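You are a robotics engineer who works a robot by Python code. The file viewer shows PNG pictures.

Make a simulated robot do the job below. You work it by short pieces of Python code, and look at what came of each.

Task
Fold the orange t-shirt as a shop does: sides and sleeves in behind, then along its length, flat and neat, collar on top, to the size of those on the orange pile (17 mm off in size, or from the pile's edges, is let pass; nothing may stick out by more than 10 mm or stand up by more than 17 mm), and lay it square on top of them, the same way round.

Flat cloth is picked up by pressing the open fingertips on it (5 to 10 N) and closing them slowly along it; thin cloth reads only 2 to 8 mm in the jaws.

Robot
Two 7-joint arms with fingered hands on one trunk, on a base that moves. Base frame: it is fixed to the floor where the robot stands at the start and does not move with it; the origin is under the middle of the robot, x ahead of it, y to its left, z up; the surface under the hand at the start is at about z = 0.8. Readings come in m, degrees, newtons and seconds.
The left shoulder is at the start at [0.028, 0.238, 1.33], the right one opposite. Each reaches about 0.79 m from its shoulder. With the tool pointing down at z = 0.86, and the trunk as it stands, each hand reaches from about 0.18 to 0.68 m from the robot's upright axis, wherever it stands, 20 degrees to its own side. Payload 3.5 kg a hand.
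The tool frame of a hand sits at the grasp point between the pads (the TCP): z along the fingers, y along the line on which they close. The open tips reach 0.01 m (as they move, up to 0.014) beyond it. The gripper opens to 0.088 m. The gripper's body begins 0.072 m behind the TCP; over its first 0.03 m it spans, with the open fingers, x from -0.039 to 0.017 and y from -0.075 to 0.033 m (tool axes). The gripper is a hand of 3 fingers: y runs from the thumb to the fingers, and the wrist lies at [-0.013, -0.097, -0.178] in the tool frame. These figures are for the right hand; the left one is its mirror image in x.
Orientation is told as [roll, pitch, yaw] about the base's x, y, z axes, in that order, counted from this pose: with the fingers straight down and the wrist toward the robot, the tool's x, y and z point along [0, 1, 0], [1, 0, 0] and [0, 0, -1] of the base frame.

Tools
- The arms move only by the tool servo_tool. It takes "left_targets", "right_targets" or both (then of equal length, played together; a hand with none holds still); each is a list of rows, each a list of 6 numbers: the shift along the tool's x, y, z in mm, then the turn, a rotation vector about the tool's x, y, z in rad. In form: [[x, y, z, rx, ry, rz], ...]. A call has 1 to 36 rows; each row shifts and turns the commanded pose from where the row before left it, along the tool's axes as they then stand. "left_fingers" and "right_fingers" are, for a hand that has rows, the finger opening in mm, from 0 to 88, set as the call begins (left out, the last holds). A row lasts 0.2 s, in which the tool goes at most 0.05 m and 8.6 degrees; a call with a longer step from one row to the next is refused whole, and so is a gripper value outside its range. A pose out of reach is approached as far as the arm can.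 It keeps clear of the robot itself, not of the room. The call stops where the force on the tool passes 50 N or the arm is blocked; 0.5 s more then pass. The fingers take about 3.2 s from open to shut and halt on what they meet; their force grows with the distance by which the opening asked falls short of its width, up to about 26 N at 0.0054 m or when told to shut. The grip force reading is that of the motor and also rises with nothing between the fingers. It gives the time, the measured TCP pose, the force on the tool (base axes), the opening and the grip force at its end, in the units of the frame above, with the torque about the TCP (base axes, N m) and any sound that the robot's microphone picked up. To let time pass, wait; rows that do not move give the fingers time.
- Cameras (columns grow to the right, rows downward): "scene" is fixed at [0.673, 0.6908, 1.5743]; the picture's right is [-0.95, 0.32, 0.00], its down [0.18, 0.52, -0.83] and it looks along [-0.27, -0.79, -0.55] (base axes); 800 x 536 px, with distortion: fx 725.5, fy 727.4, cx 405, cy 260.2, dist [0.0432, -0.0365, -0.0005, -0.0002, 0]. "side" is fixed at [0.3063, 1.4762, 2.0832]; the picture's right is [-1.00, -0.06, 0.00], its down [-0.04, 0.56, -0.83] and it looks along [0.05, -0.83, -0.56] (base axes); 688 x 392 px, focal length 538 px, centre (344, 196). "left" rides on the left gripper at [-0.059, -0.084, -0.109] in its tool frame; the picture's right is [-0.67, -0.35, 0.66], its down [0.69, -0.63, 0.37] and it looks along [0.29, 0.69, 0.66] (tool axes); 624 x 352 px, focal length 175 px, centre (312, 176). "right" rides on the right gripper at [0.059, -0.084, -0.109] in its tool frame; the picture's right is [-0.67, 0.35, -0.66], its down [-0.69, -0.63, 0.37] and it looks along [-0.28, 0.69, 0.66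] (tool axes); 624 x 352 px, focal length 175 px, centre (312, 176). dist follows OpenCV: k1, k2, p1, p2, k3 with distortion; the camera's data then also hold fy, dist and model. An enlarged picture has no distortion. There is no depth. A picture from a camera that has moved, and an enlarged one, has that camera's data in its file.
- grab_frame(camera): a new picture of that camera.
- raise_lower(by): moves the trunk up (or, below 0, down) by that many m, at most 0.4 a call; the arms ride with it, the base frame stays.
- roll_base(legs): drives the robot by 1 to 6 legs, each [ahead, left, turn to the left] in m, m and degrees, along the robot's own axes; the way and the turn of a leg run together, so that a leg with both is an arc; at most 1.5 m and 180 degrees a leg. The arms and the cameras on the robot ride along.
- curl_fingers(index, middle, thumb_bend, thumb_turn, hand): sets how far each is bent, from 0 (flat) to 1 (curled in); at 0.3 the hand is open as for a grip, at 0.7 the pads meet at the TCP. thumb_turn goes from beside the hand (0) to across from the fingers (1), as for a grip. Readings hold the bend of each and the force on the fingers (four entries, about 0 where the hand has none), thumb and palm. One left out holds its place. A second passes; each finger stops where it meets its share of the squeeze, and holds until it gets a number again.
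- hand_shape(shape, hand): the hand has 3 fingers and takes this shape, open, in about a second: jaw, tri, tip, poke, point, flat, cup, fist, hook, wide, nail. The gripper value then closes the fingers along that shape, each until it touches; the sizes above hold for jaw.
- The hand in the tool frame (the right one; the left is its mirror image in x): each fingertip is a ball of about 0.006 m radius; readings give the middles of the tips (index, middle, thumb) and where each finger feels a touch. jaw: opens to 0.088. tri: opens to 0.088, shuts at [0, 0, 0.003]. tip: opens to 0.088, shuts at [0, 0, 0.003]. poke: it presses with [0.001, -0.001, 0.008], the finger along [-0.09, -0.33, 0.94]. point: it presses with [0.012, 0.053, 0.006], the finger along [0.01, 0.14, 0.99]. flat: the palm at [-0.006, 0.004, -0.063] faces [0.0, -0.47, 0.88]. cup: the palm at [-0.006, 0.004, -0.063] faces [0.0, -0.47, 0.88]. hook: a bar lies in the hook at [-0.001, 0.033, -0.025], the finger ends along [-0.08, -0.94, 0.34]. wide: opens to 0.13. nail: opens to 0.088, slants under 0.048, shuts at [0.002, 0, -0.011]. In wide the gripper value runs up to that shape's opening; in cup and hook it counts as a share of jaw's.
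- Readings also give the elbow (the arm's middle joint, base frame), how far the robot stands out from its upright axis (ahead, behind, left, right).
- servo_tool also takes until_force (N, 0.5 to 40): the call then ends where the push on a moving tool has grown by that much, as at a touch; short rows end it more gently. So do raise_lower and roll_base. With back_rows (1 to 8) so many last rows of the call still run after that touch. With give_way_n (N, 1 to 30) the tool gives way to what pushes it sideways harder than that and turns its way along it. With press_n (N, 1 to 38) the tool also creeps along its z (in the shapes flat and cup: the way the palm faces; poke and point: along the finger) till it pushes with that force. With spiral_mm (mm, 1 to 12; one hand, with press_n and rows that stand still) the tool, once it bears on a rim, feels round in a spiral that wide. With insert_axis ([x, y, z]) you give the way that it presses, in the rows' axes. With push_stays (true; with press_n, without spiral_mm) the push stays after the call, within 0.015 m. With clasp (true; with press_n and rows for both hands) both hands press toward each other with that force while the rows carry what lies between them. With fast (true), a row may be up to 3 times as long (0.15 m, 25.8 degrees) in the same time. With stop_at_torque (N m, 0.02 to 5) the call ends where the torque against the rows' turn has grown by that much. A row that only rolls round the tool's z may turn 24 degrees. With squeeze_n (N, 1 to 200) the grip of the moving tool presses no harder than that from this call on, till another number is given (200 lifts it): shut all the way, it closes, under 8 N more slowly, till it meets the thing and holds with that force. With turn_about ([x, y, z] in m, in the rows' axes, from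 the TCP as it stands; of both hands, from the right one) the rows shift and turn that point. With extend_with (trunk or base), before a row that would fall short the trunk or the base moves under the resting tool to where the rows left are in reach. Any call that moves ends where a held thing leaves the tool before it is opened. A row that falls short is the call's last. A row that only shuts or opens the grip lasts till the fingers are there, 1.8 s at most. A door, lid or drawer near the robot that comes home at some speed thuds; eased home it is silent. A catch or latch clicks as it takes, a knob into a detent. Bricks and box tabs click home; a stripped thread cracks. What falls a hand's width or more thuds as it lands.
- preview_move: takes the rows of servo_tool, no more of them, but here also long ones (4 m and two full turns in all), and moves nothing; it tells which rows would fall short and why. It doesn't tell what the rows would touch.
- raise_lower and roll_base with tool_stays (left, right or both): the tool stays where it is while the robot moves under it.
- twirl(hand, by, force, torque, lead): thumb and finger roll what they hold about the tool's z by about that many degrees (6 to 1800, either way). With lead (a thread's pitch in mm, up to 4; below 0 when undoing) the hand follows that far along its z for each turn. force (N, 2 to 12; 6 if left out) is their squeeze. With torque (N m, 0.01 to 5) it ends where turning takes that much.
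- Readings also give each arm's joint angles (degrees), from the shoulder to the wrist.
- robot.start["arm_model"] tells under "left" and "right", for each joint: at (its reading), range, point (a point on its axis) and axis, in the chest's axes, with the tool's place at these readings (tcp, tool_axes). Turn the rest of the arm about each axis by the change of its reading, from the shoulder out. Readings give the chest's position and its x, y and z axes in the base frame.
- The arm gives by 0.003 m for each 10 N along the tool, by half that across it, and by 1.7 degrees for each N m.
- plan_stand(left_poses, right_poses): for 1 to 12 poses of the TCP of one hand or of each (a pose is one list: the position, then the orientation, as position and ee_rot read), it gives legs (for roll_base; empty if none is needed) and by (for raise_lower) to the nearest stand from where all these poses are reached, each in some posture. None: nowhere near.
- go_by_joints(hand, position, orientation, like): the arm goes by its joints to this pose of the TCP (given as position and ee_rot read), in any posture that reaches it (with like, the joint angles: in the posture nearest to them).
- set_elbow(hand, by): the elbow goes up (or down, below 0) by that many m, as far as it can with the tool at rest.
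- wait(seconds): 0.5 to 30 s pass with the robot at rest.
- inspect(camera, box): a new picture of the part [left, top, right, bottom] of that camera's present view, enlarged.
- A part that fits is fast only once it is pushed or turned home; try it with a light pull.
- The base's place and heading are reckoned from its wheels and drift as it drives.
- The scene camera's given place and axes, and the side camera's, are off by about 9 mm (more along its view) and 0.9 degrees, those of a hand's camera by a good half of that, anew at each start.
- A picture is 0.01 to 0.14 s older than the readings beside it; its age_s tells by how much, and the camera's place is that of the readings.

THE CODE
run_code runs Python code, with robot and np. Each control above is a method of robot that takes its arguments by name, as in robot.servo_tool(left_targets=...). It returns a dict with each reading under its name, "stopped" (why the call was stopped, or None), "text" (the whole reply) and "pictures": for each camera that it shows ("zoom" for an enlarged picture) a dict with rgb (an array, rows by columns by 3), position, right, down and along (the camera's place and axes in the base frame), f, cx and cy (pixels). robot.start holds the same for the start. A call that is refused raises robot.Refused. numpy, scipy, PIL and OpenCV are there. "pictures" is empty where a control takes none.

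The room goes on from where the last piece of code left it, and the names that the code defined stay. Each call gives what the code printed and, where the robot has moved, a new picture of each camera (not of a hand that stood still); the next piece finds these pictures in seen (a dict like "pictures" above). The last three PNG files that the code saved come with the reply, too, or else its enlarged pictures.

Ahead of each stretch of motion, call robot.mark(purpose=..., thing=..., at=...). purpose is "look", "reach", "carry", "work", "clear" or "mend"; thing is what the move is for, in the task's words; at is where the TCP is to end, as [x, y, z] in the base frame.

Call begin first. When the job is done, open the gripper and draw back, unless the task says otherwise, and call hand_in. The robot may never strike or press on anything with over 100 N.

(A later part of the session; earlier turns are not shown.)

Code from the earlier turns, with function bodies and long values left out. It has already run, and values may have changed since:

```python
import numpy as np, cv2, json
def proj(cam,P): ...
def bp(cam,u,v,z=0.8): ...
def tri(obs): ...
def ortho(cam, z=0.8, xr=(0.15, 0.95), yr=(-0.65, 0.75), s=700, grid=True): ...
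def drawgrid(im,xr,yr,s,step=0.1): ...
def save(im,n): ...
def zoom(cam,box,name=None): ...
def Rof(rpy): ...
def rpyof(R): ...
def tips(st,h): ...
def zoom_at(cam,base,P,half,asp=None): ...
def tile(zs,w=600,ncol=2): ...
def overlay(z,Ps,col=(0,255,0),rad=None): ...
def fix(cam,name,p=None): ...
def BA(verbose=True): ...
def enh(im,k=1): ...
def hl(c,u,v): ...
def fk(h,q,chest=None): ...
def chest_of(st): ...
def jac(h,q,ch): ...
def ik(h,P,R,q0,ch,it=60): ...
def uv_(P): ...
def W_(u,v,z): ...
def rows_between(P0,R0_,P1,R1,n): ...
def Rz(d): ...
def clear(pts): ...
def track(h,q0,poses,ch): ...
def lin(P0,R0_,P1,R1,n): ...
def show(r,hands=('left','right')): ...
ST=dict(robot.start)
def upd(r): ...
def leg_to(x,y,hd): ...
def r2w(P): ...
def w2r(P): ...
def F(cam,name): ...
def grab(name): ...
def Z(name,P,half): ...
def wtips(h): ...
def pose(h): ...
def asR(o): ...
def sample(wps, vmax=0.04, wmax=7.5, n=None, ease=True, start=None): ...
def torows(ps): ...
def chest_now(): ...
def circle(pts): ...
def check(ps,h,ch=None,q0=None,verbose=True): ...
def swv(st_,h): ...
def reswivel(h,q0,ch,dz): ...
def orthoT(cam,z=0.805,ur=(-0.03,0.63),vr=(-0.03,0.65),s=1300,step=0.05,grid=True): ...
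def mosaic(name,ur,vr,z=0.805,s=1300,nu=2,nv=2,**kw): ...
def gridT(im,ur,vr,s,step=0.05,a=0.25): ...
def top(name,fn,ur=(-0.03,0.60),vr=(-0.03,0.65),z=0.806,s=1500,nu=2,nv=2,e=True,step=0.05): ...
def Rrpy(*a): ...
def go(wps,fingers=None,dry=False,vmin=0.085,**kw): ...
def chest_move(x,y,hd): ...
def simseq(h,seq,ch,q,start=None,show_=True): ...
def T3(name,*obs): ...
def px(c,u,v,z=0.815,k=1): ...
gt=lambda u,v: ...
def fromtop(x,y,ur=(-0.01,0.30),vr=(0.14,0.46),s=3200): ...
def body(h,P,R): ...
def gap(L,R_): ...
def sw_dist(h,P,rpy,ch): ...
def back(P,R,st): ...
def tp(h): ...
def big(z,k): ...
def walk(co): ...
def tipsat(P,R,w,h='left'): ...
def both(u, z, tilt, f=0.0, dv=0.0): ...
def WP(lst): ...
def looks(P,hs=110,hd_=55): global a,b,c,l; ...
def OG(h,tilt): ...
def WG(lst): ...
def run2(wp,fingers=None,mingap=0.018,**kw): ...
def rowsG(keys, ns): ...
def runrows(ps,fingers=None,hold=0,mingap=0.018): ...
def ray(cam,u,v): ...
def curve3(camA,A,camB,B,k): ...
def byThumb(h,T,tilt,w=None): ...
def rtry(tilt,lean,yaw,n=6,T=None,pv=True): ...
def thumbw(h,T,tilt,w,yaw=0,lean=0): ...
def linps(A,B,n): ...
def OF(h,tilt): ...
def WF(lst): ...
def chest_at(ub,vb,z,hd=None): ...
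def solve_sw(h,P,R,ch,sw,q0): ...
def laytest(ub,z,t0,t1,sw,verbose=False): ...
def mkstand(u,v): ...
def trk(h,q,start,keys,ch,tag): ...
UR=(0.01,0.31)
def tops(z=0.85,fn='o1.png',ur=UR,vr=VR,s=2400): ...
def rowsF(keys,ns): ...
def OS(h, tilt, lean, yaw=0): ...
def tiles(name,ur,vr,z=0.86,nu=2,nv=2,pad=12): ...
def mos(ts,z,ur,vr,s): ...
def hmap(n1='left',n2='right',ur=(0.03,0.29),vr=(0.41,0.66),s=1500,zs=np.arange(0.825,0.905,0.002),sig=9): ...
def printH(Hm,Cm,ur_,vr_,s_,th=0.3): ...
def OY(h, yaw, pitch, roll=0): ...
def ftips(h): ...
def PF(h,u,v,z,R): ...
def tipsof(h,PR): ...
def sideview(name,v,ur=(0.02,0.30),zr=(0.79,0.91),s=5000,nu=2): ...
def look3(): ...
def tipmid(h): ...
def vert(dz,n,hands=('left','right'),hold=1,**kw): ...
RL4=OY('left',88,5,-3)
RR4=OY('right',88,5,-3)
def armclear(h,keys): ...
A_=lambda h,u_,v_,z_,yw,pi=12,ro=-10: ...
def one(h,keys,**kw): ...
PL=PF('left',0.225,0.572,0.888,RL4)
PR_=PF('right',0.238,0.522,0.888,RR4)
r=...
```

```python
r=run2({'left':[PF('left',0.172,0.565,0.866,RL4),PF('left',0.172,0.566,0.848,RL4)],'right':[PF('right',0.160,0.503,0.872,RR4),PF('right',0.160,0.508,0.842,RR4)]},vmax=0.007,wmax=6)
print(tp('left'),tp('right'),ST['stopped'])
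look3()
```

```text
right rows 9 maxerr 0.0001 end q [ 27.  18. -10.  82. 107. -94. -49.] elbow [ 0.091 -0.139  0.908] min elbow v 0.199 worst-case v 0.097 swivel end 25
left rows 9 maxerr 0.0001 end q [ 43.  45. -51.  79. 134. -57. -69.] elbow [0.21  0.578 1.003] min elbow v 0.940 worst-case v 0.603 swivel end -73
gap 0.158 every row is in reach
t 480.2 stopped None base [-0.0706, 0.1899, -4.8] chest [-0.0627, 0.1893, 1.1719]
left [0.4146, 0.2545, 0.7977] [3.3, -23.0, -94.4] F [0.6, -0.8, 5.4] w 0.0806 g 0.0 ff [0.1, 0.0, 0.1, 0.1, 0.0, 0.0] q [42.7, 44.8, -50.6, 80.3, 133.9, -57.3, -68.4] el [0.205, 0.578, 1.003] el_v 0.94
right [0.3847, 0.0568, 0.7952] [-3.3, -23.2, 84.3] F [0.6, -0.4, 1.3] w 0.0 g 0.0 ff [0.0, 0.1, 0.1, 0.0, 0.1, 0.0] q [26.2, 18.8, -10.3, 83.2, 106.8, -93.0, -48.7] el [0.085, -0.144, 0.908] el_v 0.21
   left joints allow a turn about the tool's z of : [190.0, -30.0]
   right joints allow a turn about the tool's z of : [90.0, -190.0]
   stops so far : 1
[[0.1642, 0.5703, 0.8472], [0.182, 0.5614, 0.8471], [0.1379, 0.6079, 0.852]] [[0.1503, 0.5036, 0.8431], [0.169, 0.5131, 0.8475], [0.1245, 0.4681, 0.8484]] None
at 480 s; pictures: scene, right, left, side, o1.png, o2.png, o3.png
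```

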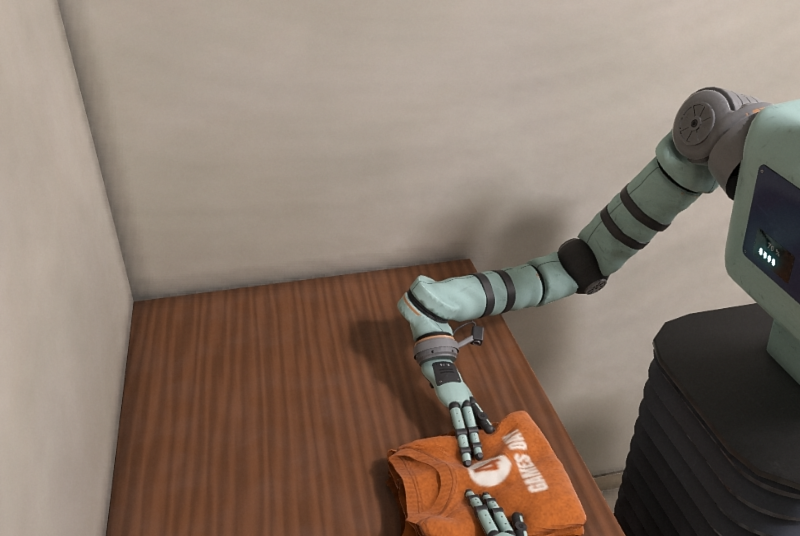

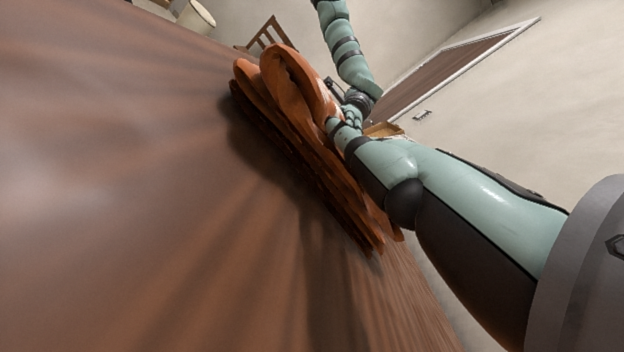

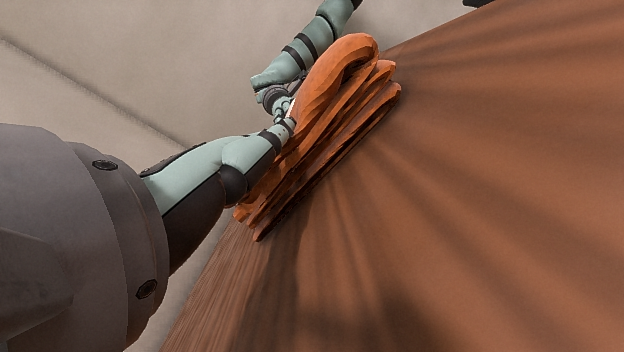

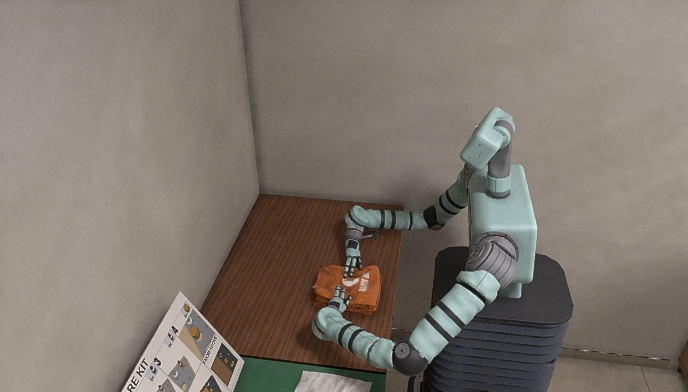

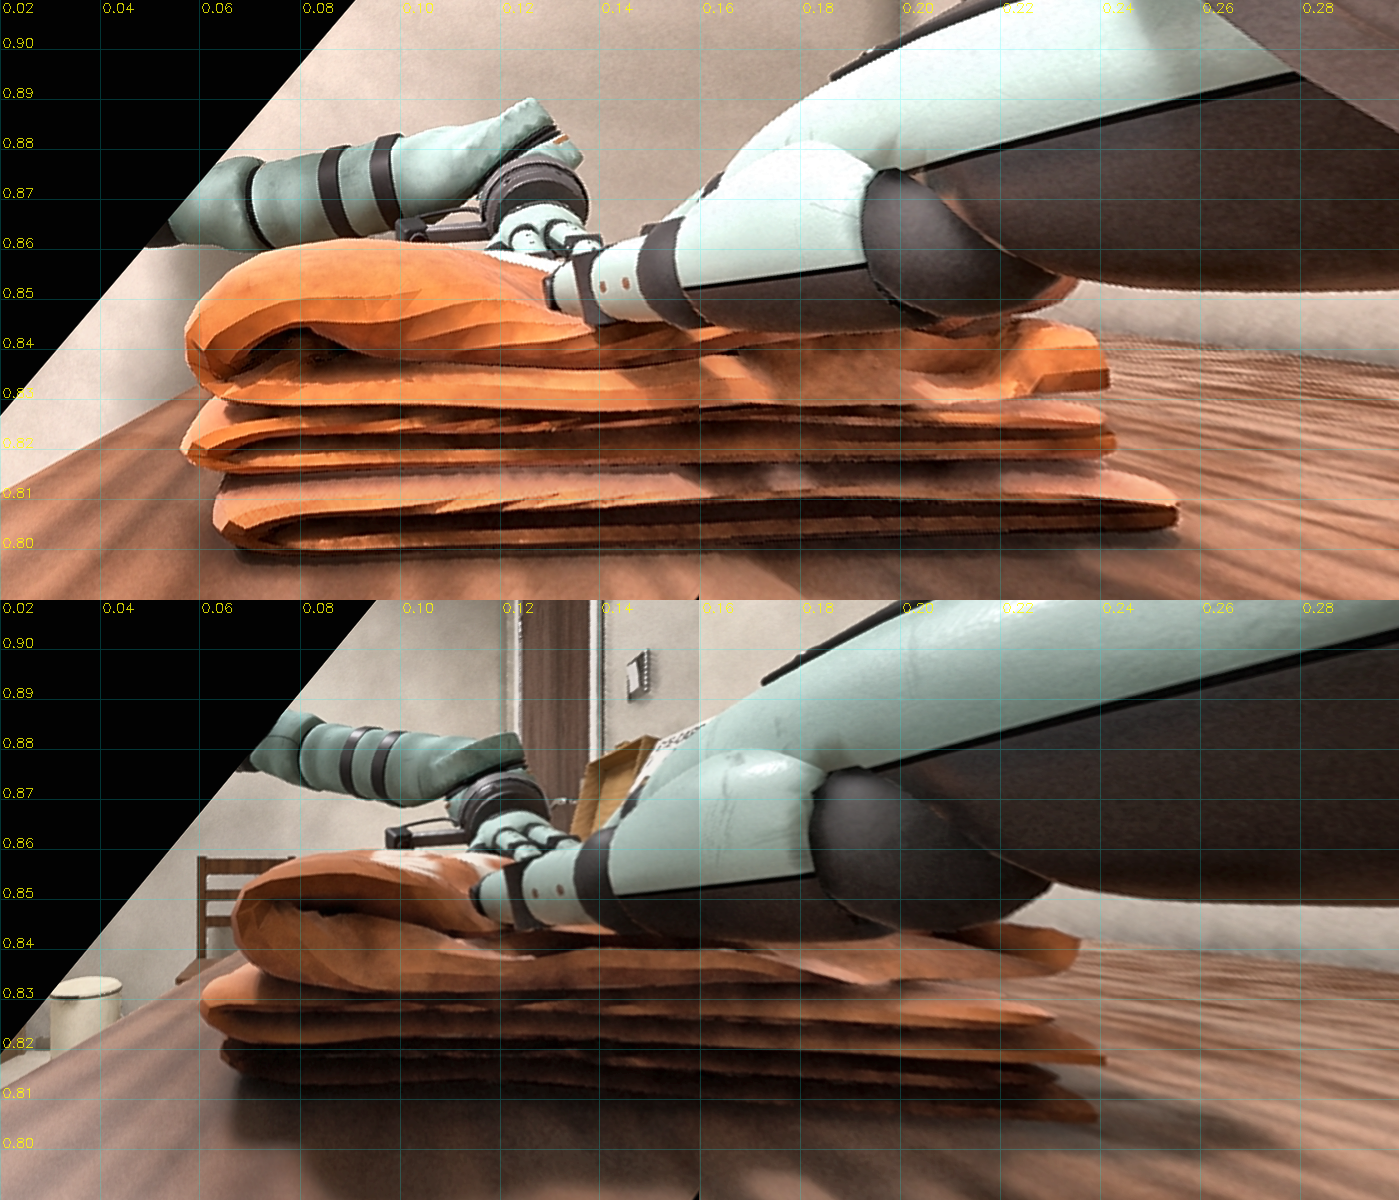

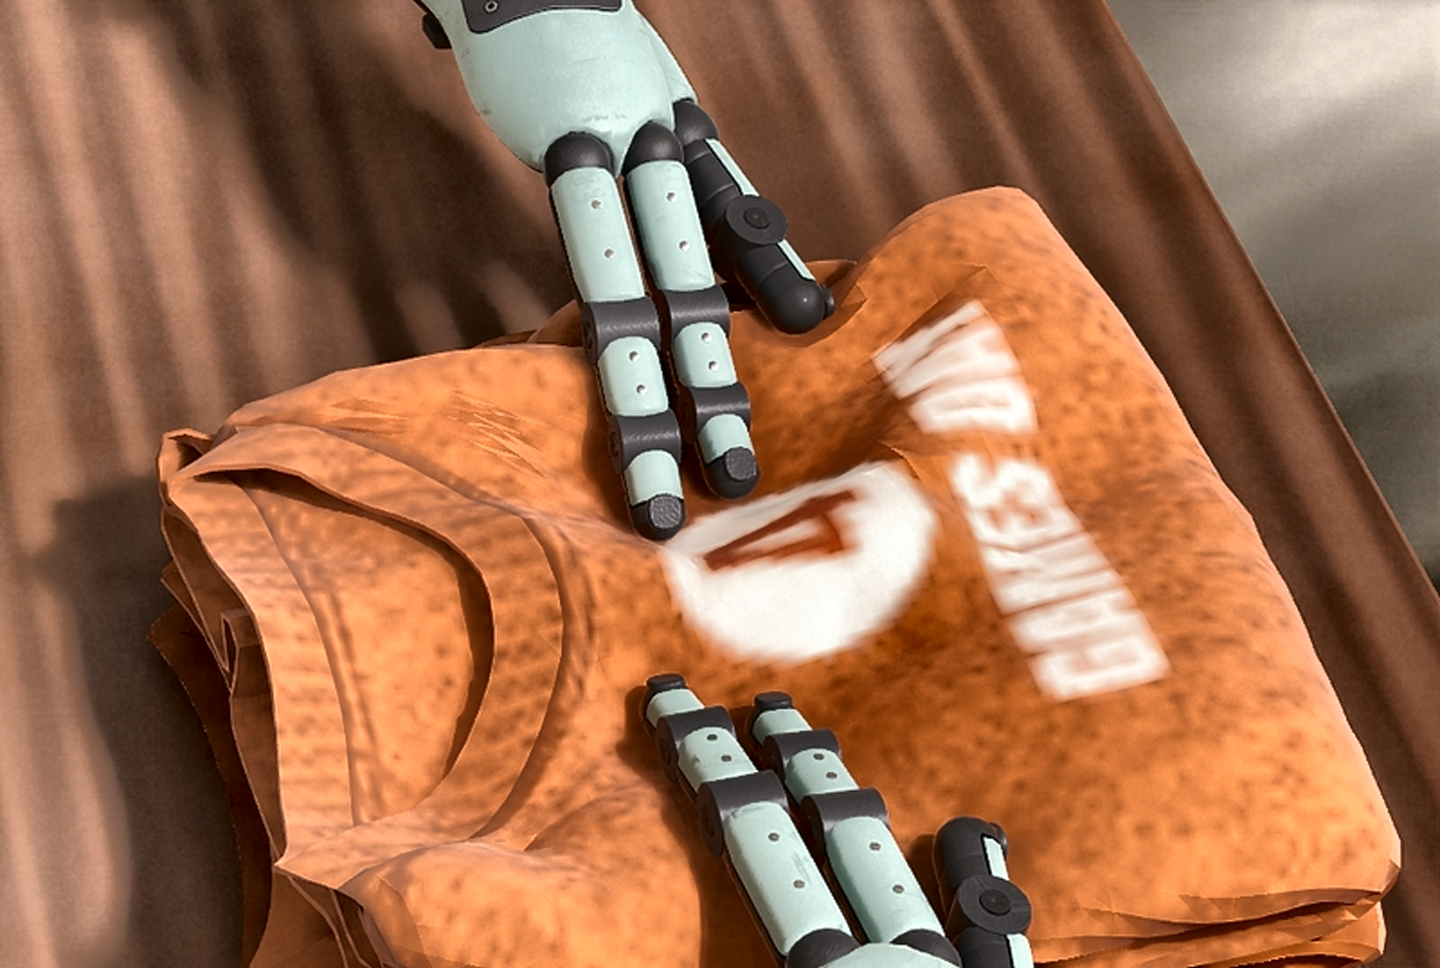

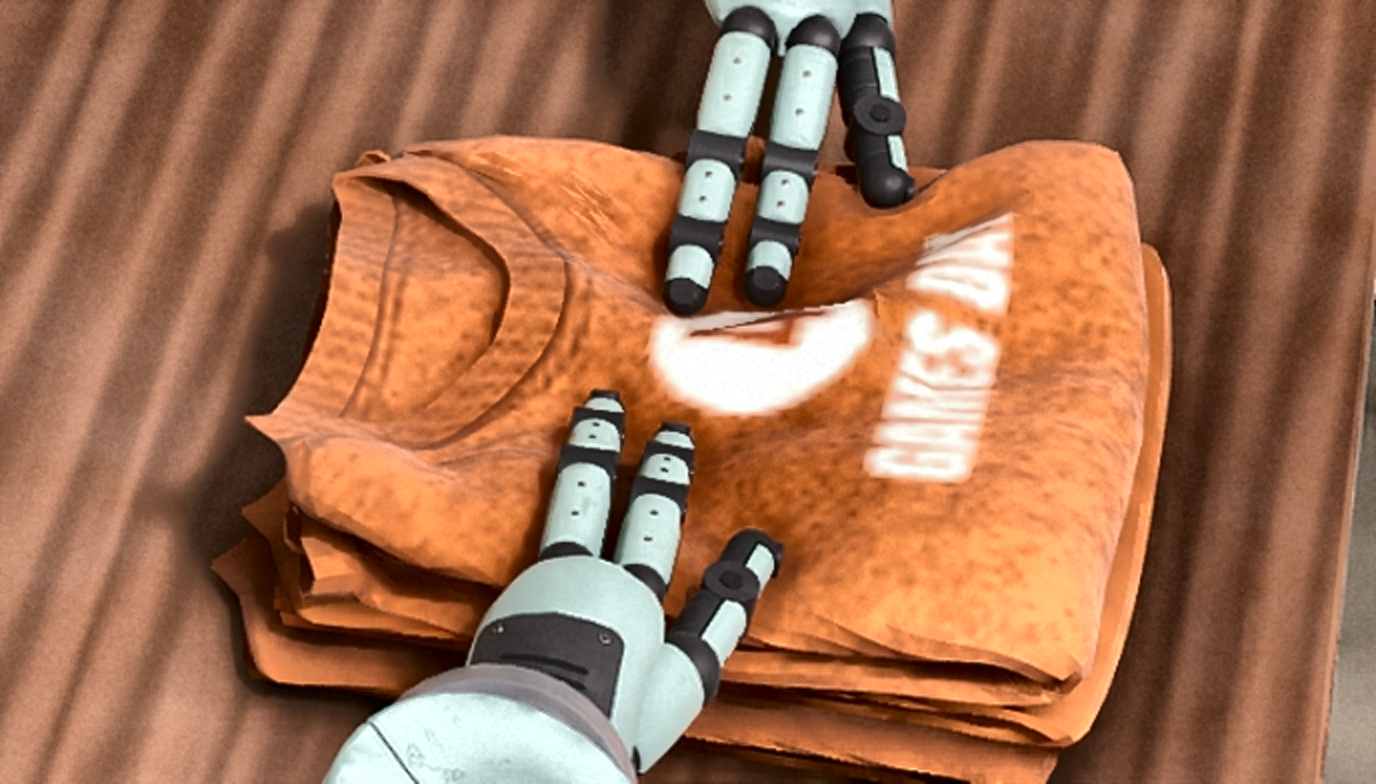

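```python
r=run2({'left':[PF('left',0.172,0.566,0.845,RL4)],'right':[PF('right',0.160,0.508,0.835,RR4)]},vmax=0.003,wmax=6)
r=robot.wait(seconds=1.0); upd(r)
print(ST['left_mean force'],ST['right_mean force'])
r=run2({'left':[PF('left',0.172,0.567,0.855,RL4),PF('left',0.172,0.569,0.865,RL4),PF('left',0.172,0.572,0.892,RL4)],'right':[PF('right',0.160,0.507,0.849,RR4),PF('right',0.160,0.495,0.855,RR4),PF('right',0.160,0.490,0.892,RR4)]},vmax=0.009,wmax=6)
print(tp('left'),tp('right'),ST['stopped'])
look3()
```

```text
right rows 5 maxerr 0.0001 end q [ 27.  18. -10.  81. 106. -93. -51.] elbow [ 0.09  -0.138  0.908] min elbow v 0.214 worst-case v 0.114 swivel end 25
left rows 5 maxerr 0.0000 end q [ 43.  44. -51.  79. 134. -58. -69.] elbow [0.209 0.576 1.   ] min elbow v 0.939 worst-case v 0.619 swivel end -73
gap 0.158 every row is in reach
t 481.7 stopped None base [-0.0706, 0.1899, -4.8] chest [-0.0629, 0.1893, 1.1719]
left [0.4143, 0.255, 0.7958] [3.2, -23.0, -94.4] F [1.4, -0.7, 5.0] w 0.0 g 0.1 ff [0.0, 0.0, 0.1, 0.0, 0.1, 0.1] q [42.5, 44.7, -50.5, 80.0, 134.0, -57.4, -68.8] el [0.204, 0.577, 1.002] el_v 0.939
right [0.3842, 0.0579, 0.7889] [-3.1, -22.9, 84.7] F [1.7, -0.7, 2.6] w 0.0 g 0.1 ff [0.0, 0.0, 0.1, 0.0, 0.0, 0.0] q [26.4, 18.5, -10.6, 81.9, 106.6, -93.0, -49.7] el [0.086, -0.142, 0.908] el_v 0.212
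   left joints allow a turn about the tool's z of : [190.0, -30.0]
   right joints allow a turn about the tool's z of : [90.0, -190.0]
   stops so far : 1
[1.49, -0.77, 5.01] [1.49, -0.37, 2.65]
right rows 10 maxerr 0.0002 end q [ 28.  24. -10.  90. 112. -96. -40.] elbow [ 0.095 -0.167  0.921] min elbow v 0.188 worst-case v 0.090 swivel end 30
left rows 10 maxerr 0.0001 end q [ 45.  50. -50.  86. 135. -57. -63.] elbow [0.213 0.596 1.025] min elbow v 0.940 worst-case v 0.608 swivel end -75
gap 0.158 every row is in reach
t 485.3 stopped None base [-0.0706, 0.1899, -4.8] chest [-0.0625, 0.1892, 1.172]
left [0.4148, 0.2598, 0.8417] [3.3, -22.9, -94.5] F [0.8, -1.8, 2.8] w 0.0 g 0.0 ff [0.0, 0.0, 0.0, 0.1, 0.0, 0.1] q [44.7, 49.8, -49.8, 87.3, 133.8, -57.3, -62.0] el [0.208, 0.596, 1.025] el_v 0.958
right [0.3836, 0.0394, 0.8438] [-3.1, -22.6, 84.8] F [1.0, -0.6, 0.6] w 0.0 g 0.0 ff [0.0, 0.0, 0.0, 0.0, 0.0, 0.0] q [27.8, 23.8, -9.8, 90.1, 111.8, -96.7, -39.7] el [0.091, -0.168, 0.921] el_v 0.187
   left joints allow a turn about the tool's z of : [190.0, -30.0]
   right joints allow a turn about the tool's z of : [110.0, -200.0]
   stops so far : 1
[[0.1632, 0.5757, 0.8919], [0.1816, 0.5666, 0.891], [0.137, 0.613, 0.8955]] [[0.1494, 0.4869, 0.894], [0.1701, 0.4969, 0.8926], [0.1247, 0.4508, 0.8968]] None
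at 485 s; pictures: scene, right, left, side, o1.png, o2.png, o3.png
```

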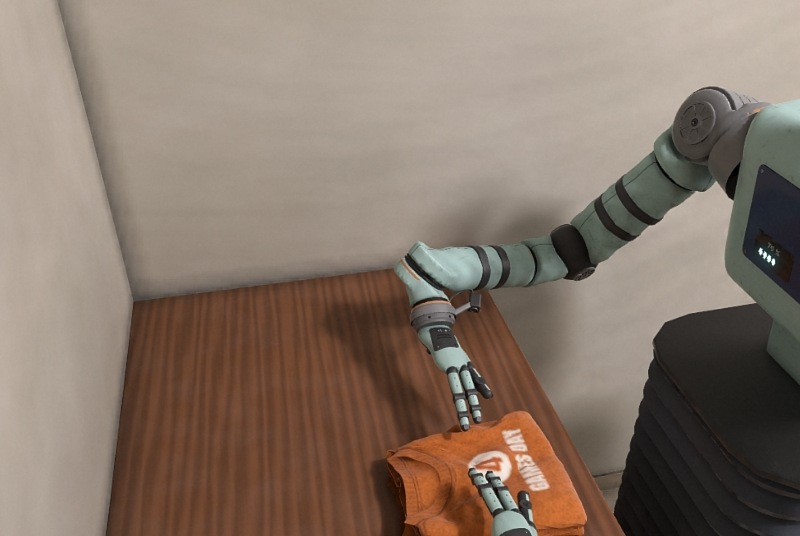

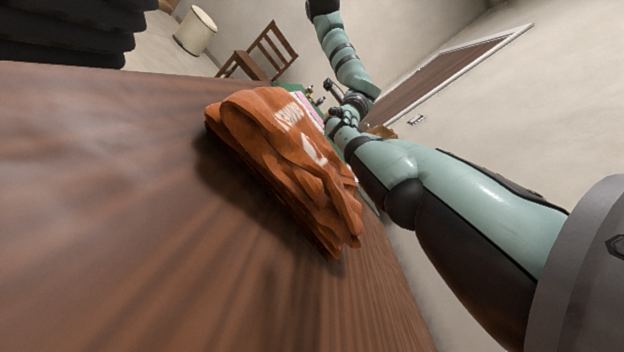

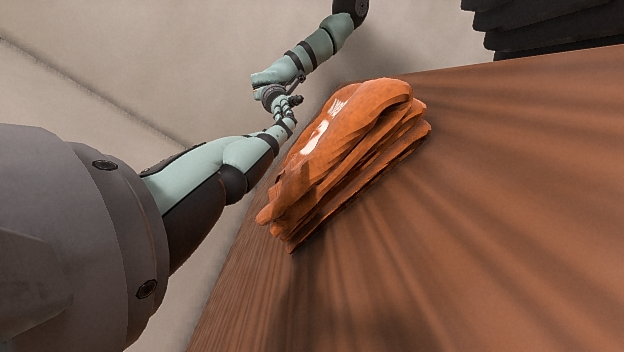

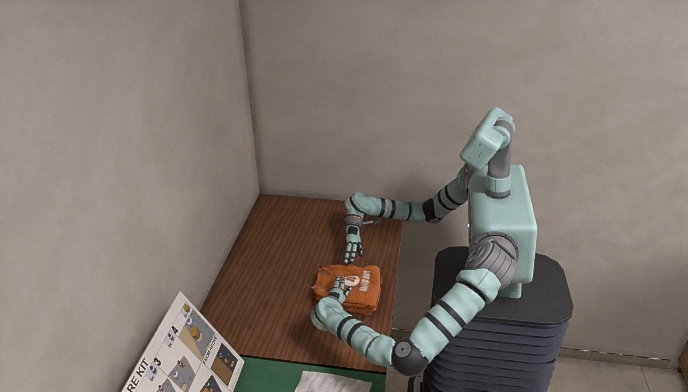

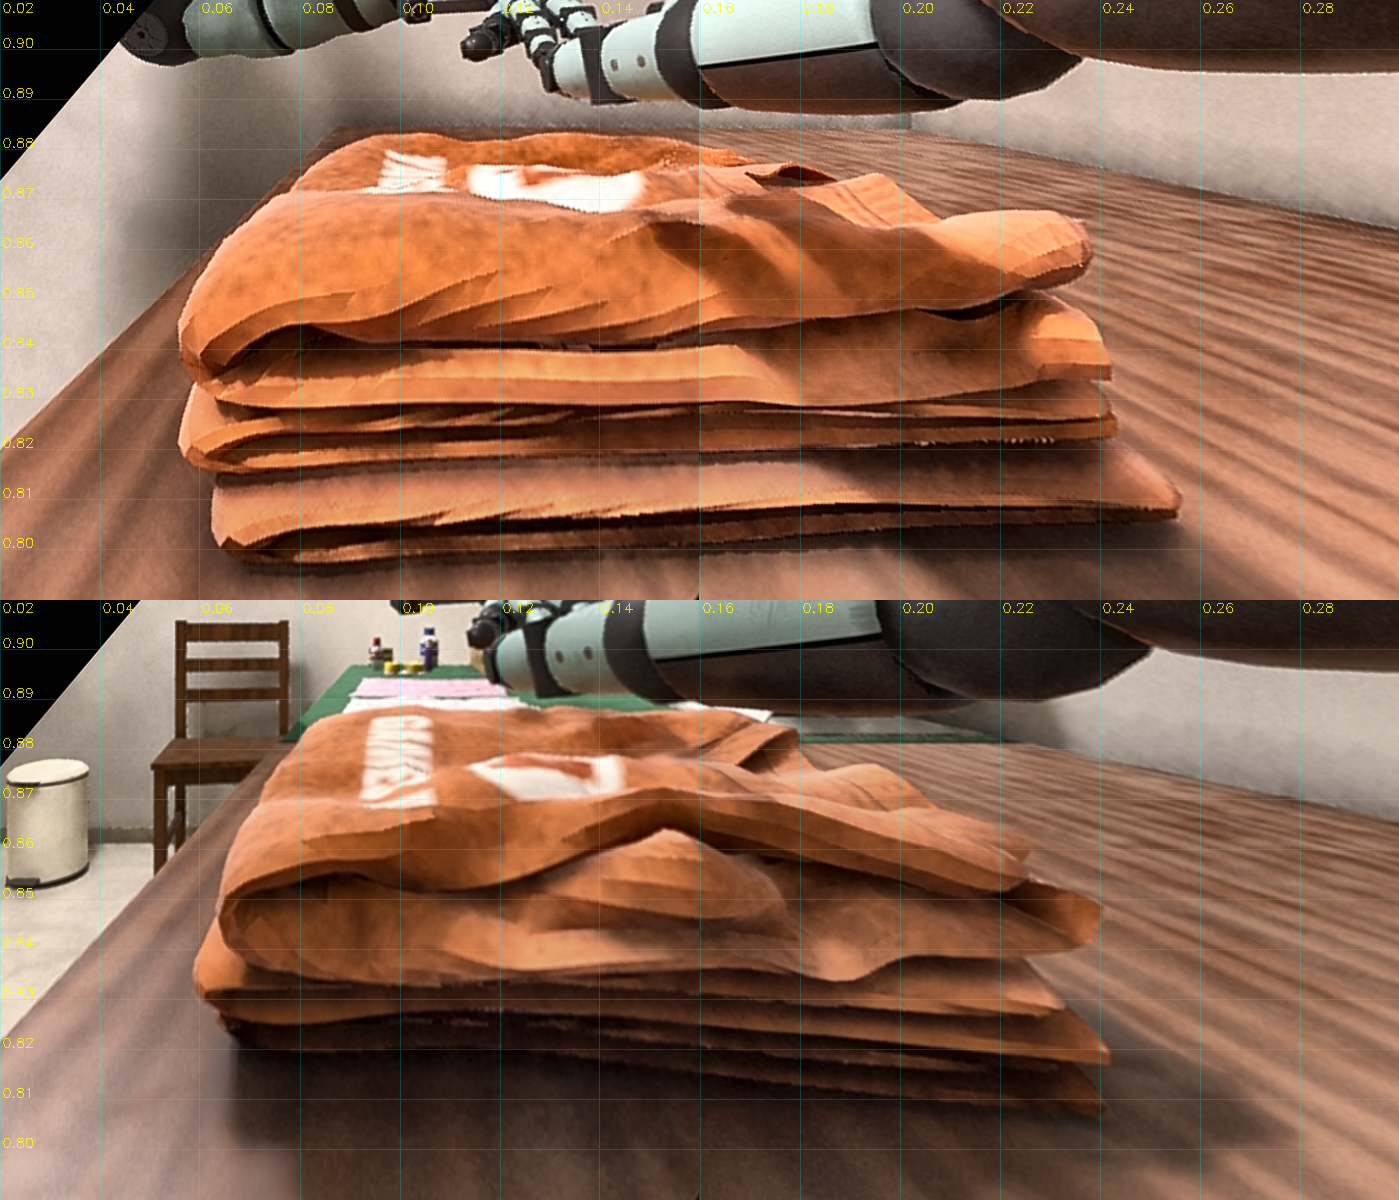

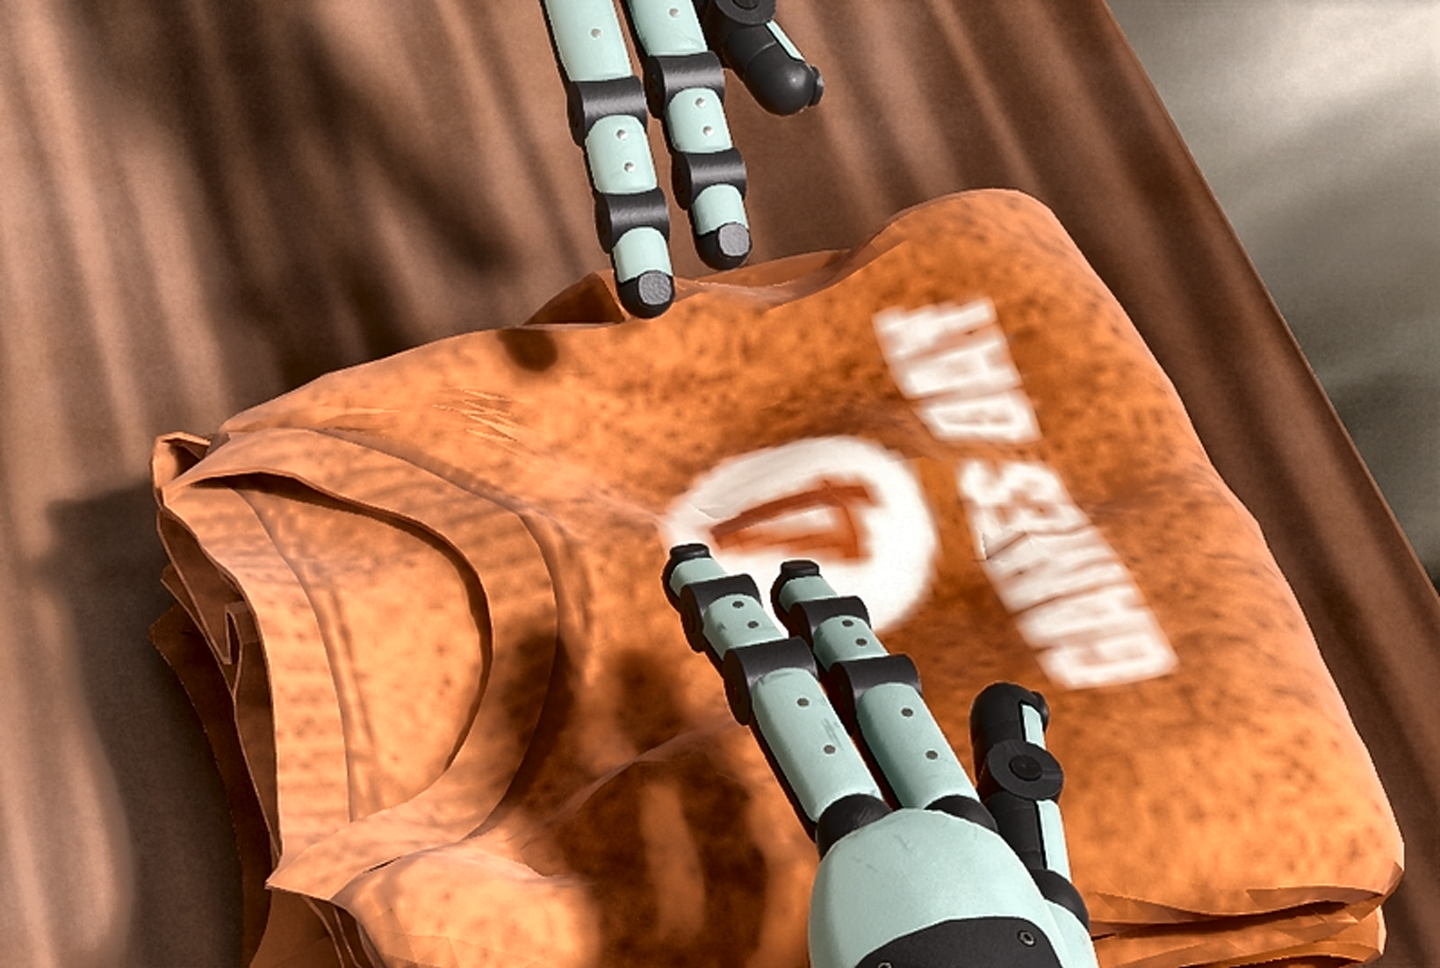

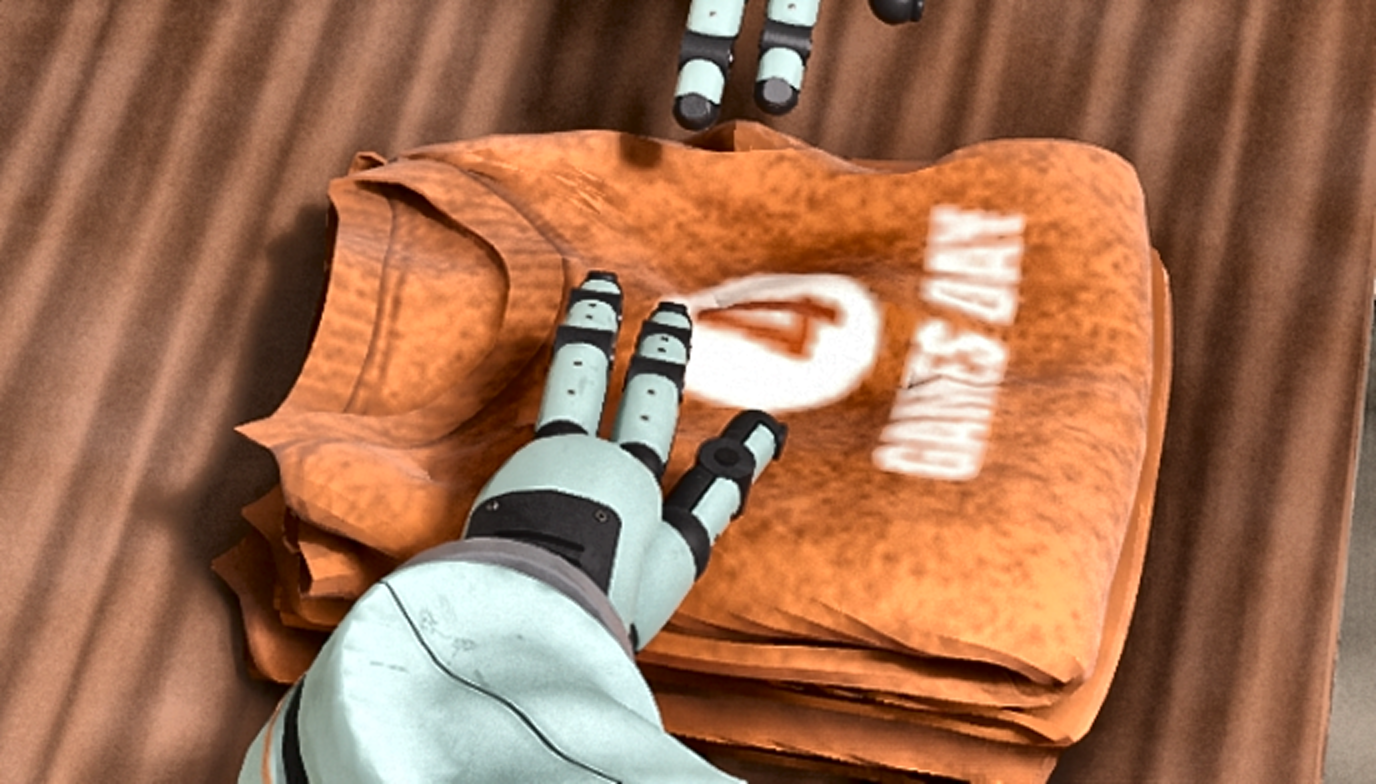

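```python
robot.mark(purpose='clear',thing='folded orange t-shirt on the pile',at=[float(x) for x in W_(0.18,0.424,0.945)])
r=run2({'left':[(W_(0.18,0.645,0.945),OS('left',-15,18))],'right':[(W_(0.18,0.424,0.945),OS('right',-15,18))]},vmax=0.035)
print(uv_(np.array(ST['right_elbow'])))
tops(0.84)
printH(*hmap(zs=np.arange(0.815,0.885,0.002)),0.35)
```

```text
right rows 15 maxerr 0.0002 end q [  45.   33.  -24.  110.   87. -117.   93.] elbow [ 0.165 -0.194  0.989] min elbow v 0.167 worst-case v 0.075 swivel end 44
left rows 15 maxerr 0.0002 end q [ 80.  62. -77. 112.  89. -66.  94.] elbow [0.265 0.596 1.18 ] min elbow v 0.961 worst-case v 0.517 swivel end -97
gap 0.138 every row is in reach
t 488.8 stopped None base [-0.0706, 0.1899, -4.8] chest [-0.0623, 0.1892, 1.1725]
left [0.4224, 0.2624, 0.9447] [-18.7, 14.3, -9.8] F [0.3, 0.6, 1.6] w 0.0 g 0.0 ff [0.0, 0.0, 0.0, 0.1, 0.0, 0.0] q [80.5, 63.0, -77.5, 112.2, 88.6, -64.7, 93.6] el [0.26, 0.596, 1.184] el_v 0.962
right [0.4025, 0.0412, 0.9446] [18.5, 14.0, -0.5] F [-0.2, -0.5, -1.0] w 0.0 g 0.1 ff [0.1, 0.1, 0.0, 0.0, 0.0, 0.1] q [44.1, 32.8, -23.1, 111.2, 86.7, -118.3, 93.5] el [0.16, -0.193, 0.986] el_v 0.168
   left joints allow a turn about the tool's z of : [120.0, -100.0]
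   right joints allow a turn about the tool's z of : [100.0, -130.0]
   stops so far : 1
[-0.045  0.168]
  u \ v 0.640 0.625 0.610 0.595 0.580 0.565 0.550 0.535 0.520 0.505 0.490 0.475 0.460 0.445 0.430 0.415
  0.270     .     .     .     .     .    37     .     .    33    39     .     .     .     .    15    15
  0.255     .    15     .    57    29    45    45    57    51    45    49     .     .    17    15    15
  0.240     .     .    59    57    71    45    45    57    49     .    51     .     .    21    17    15
  0.225     .     .    59    57    49    45    45    47     .    51    49    49    37    25    17    15
  0.210     .    53    59    59    19    49    49    47    55    51    51     .    51    29    15    15
  0.195     .    53    61    61    53    49    49    53    55    51     .    57    53    29     .    15
  0.180     .    51    61    61    57    49    51    53    49    47    47    55     .    23     .     .
  0.165     .    51    61    59    57    51    49    55    47    45     .    55    25    25    25     .
  0.150     .    47    61    61    55    51    49    57    55    47     .     .     .     .     .     .
  0.135     .    49    61    59    59    53    49    55    55    49    47    57    57    33     .     .
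  0.120     .    51    61    61    59    55    49    49    55    49    47    57    55    35    19    15
  0.105     .    53    63    63    61    57    27    51    49    47    49    53    57     .     .     .
  0.090    51    51     .    63    61    57    57    51    47    47    51    57    59     .     .     .
  0.075    49    49    61    61    59    57    53    49    47    49    53    57    53     .     .     .
  0.060     .    61    47    49    57    55    53     .     .    49    51    43    41     .     .     .
  0.045     .     .     .     .     .     .     .     .     .     .    17    15     .     .     .     .
at 489 s; pictures: scene, right, left, side, o1.png
```

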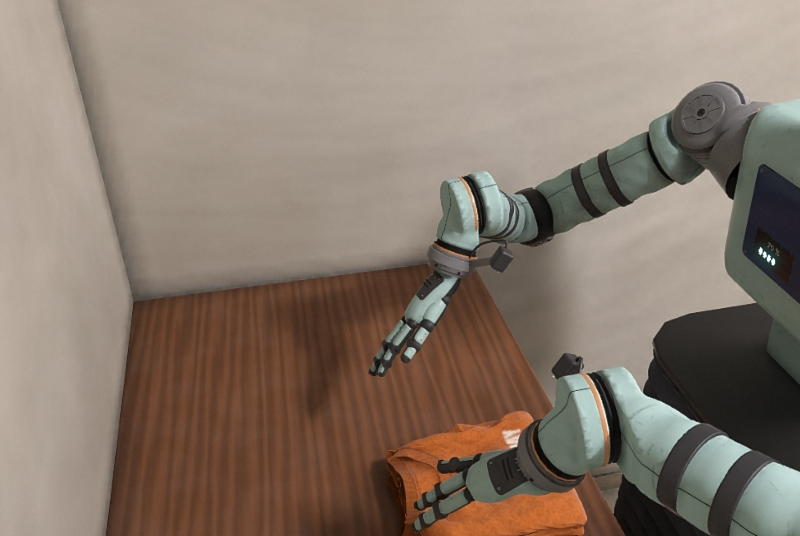

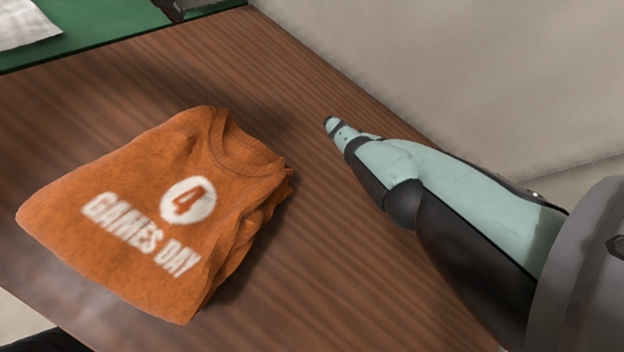

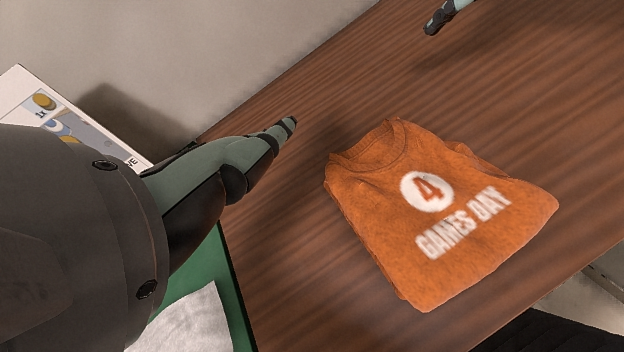

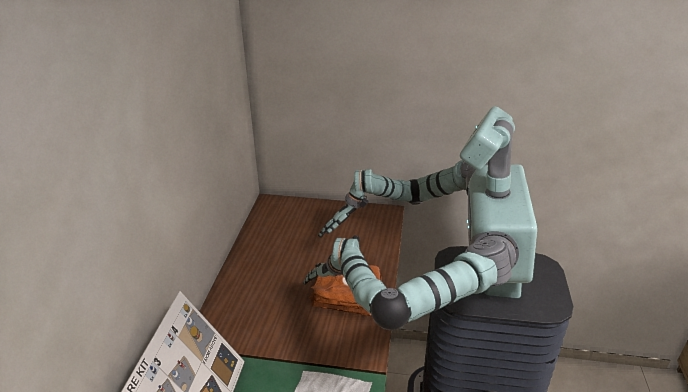

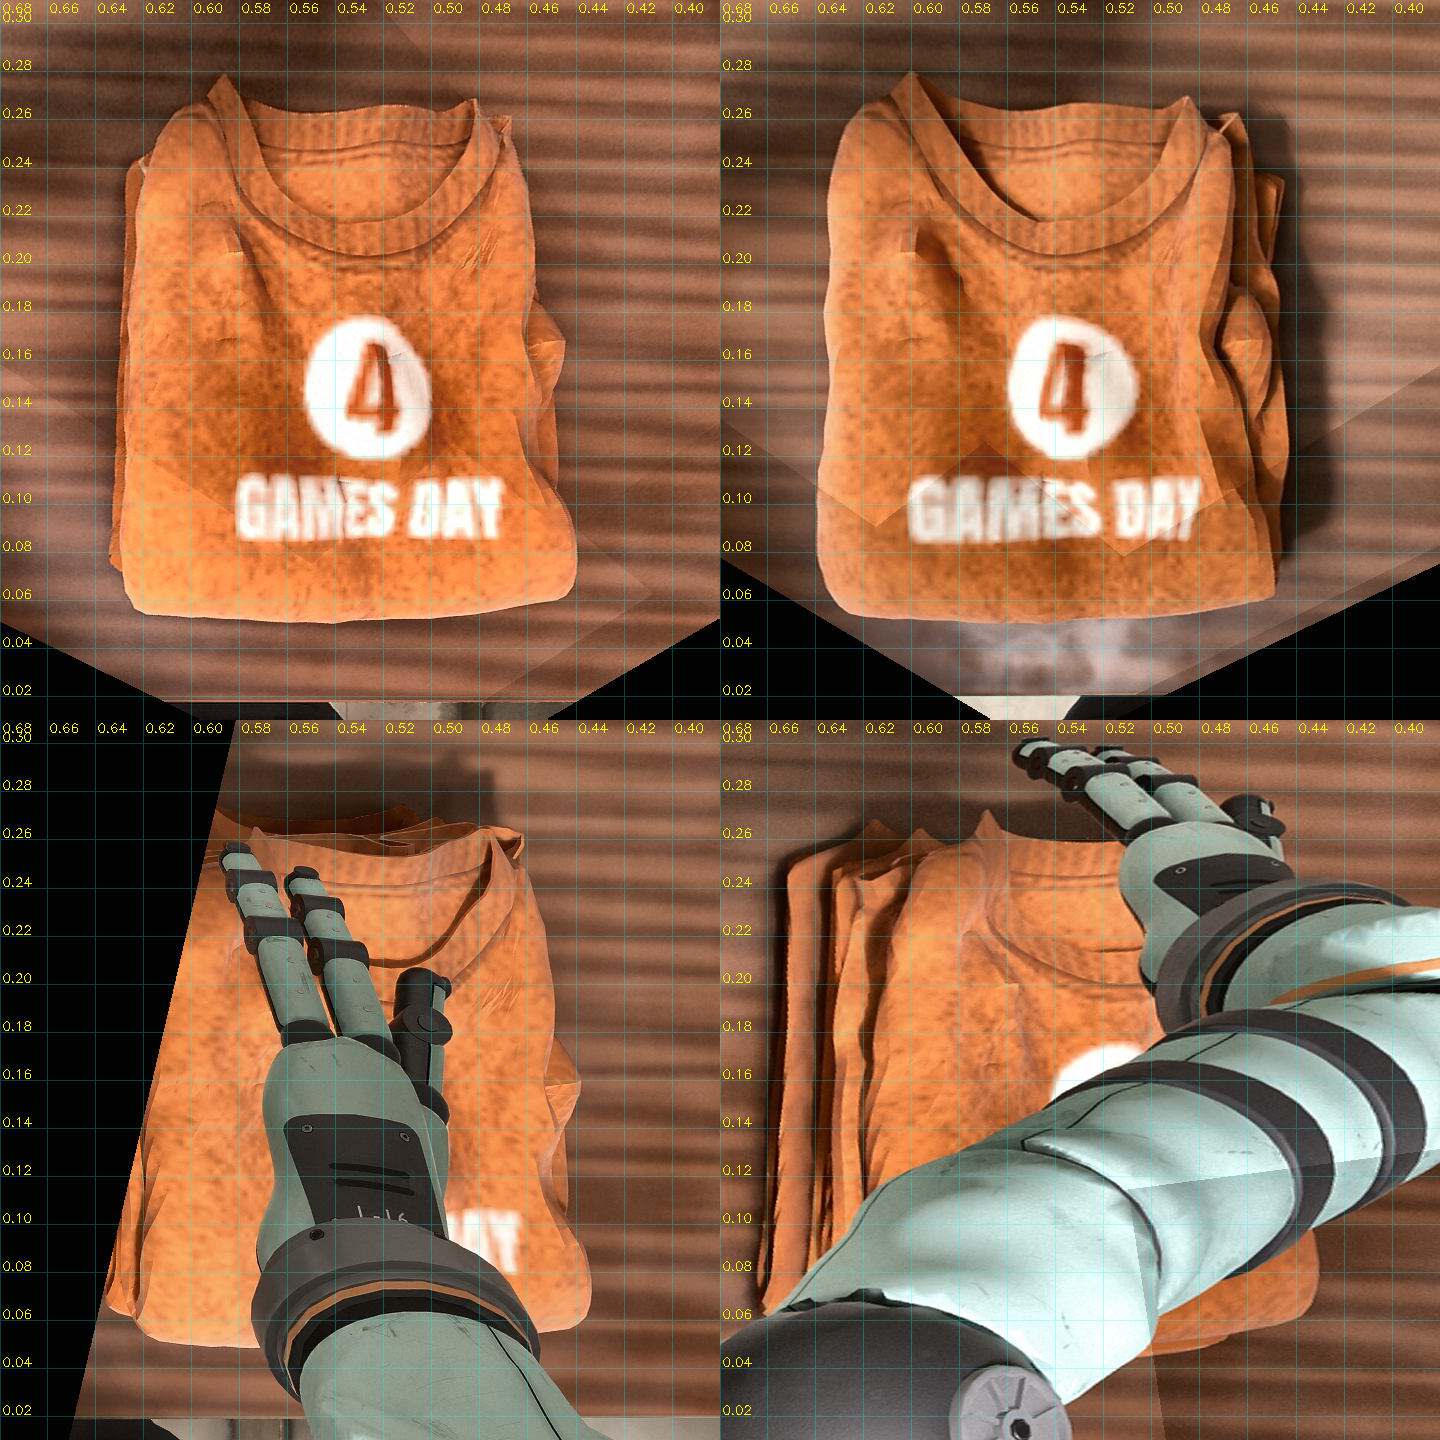

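```python
print(UR)
a=top('left',None,ur=UR,vr=(0.55,0.67),z=0.835,s=4500,nu=3,nv=1,step=0.01)
b=top('right',None,ur=UR,vr=(0.40,0.52),z=0.835,s=4500,nu=3,nv=1,step=0.01)
print(type(a),getattr(a,'shape',None))
save(np.hstack([a,b]),'o1.png') if False else None
from PIL import Image
Image.fromarray(np.hstack([a,b])).save('o1.png')
for h in ('left','right'):
    print(h, uv_(np.array(seen[h]['position'])), seen[h]['position'][2])
```

```text
(0.01, 0.31)
<class 'numpy.ndarray'> (1350, 540, 3)
left [0.124 0.628] 1.0838
right [0.123 0.439] 1.0835
at 489 s; pictures: o1.png
```

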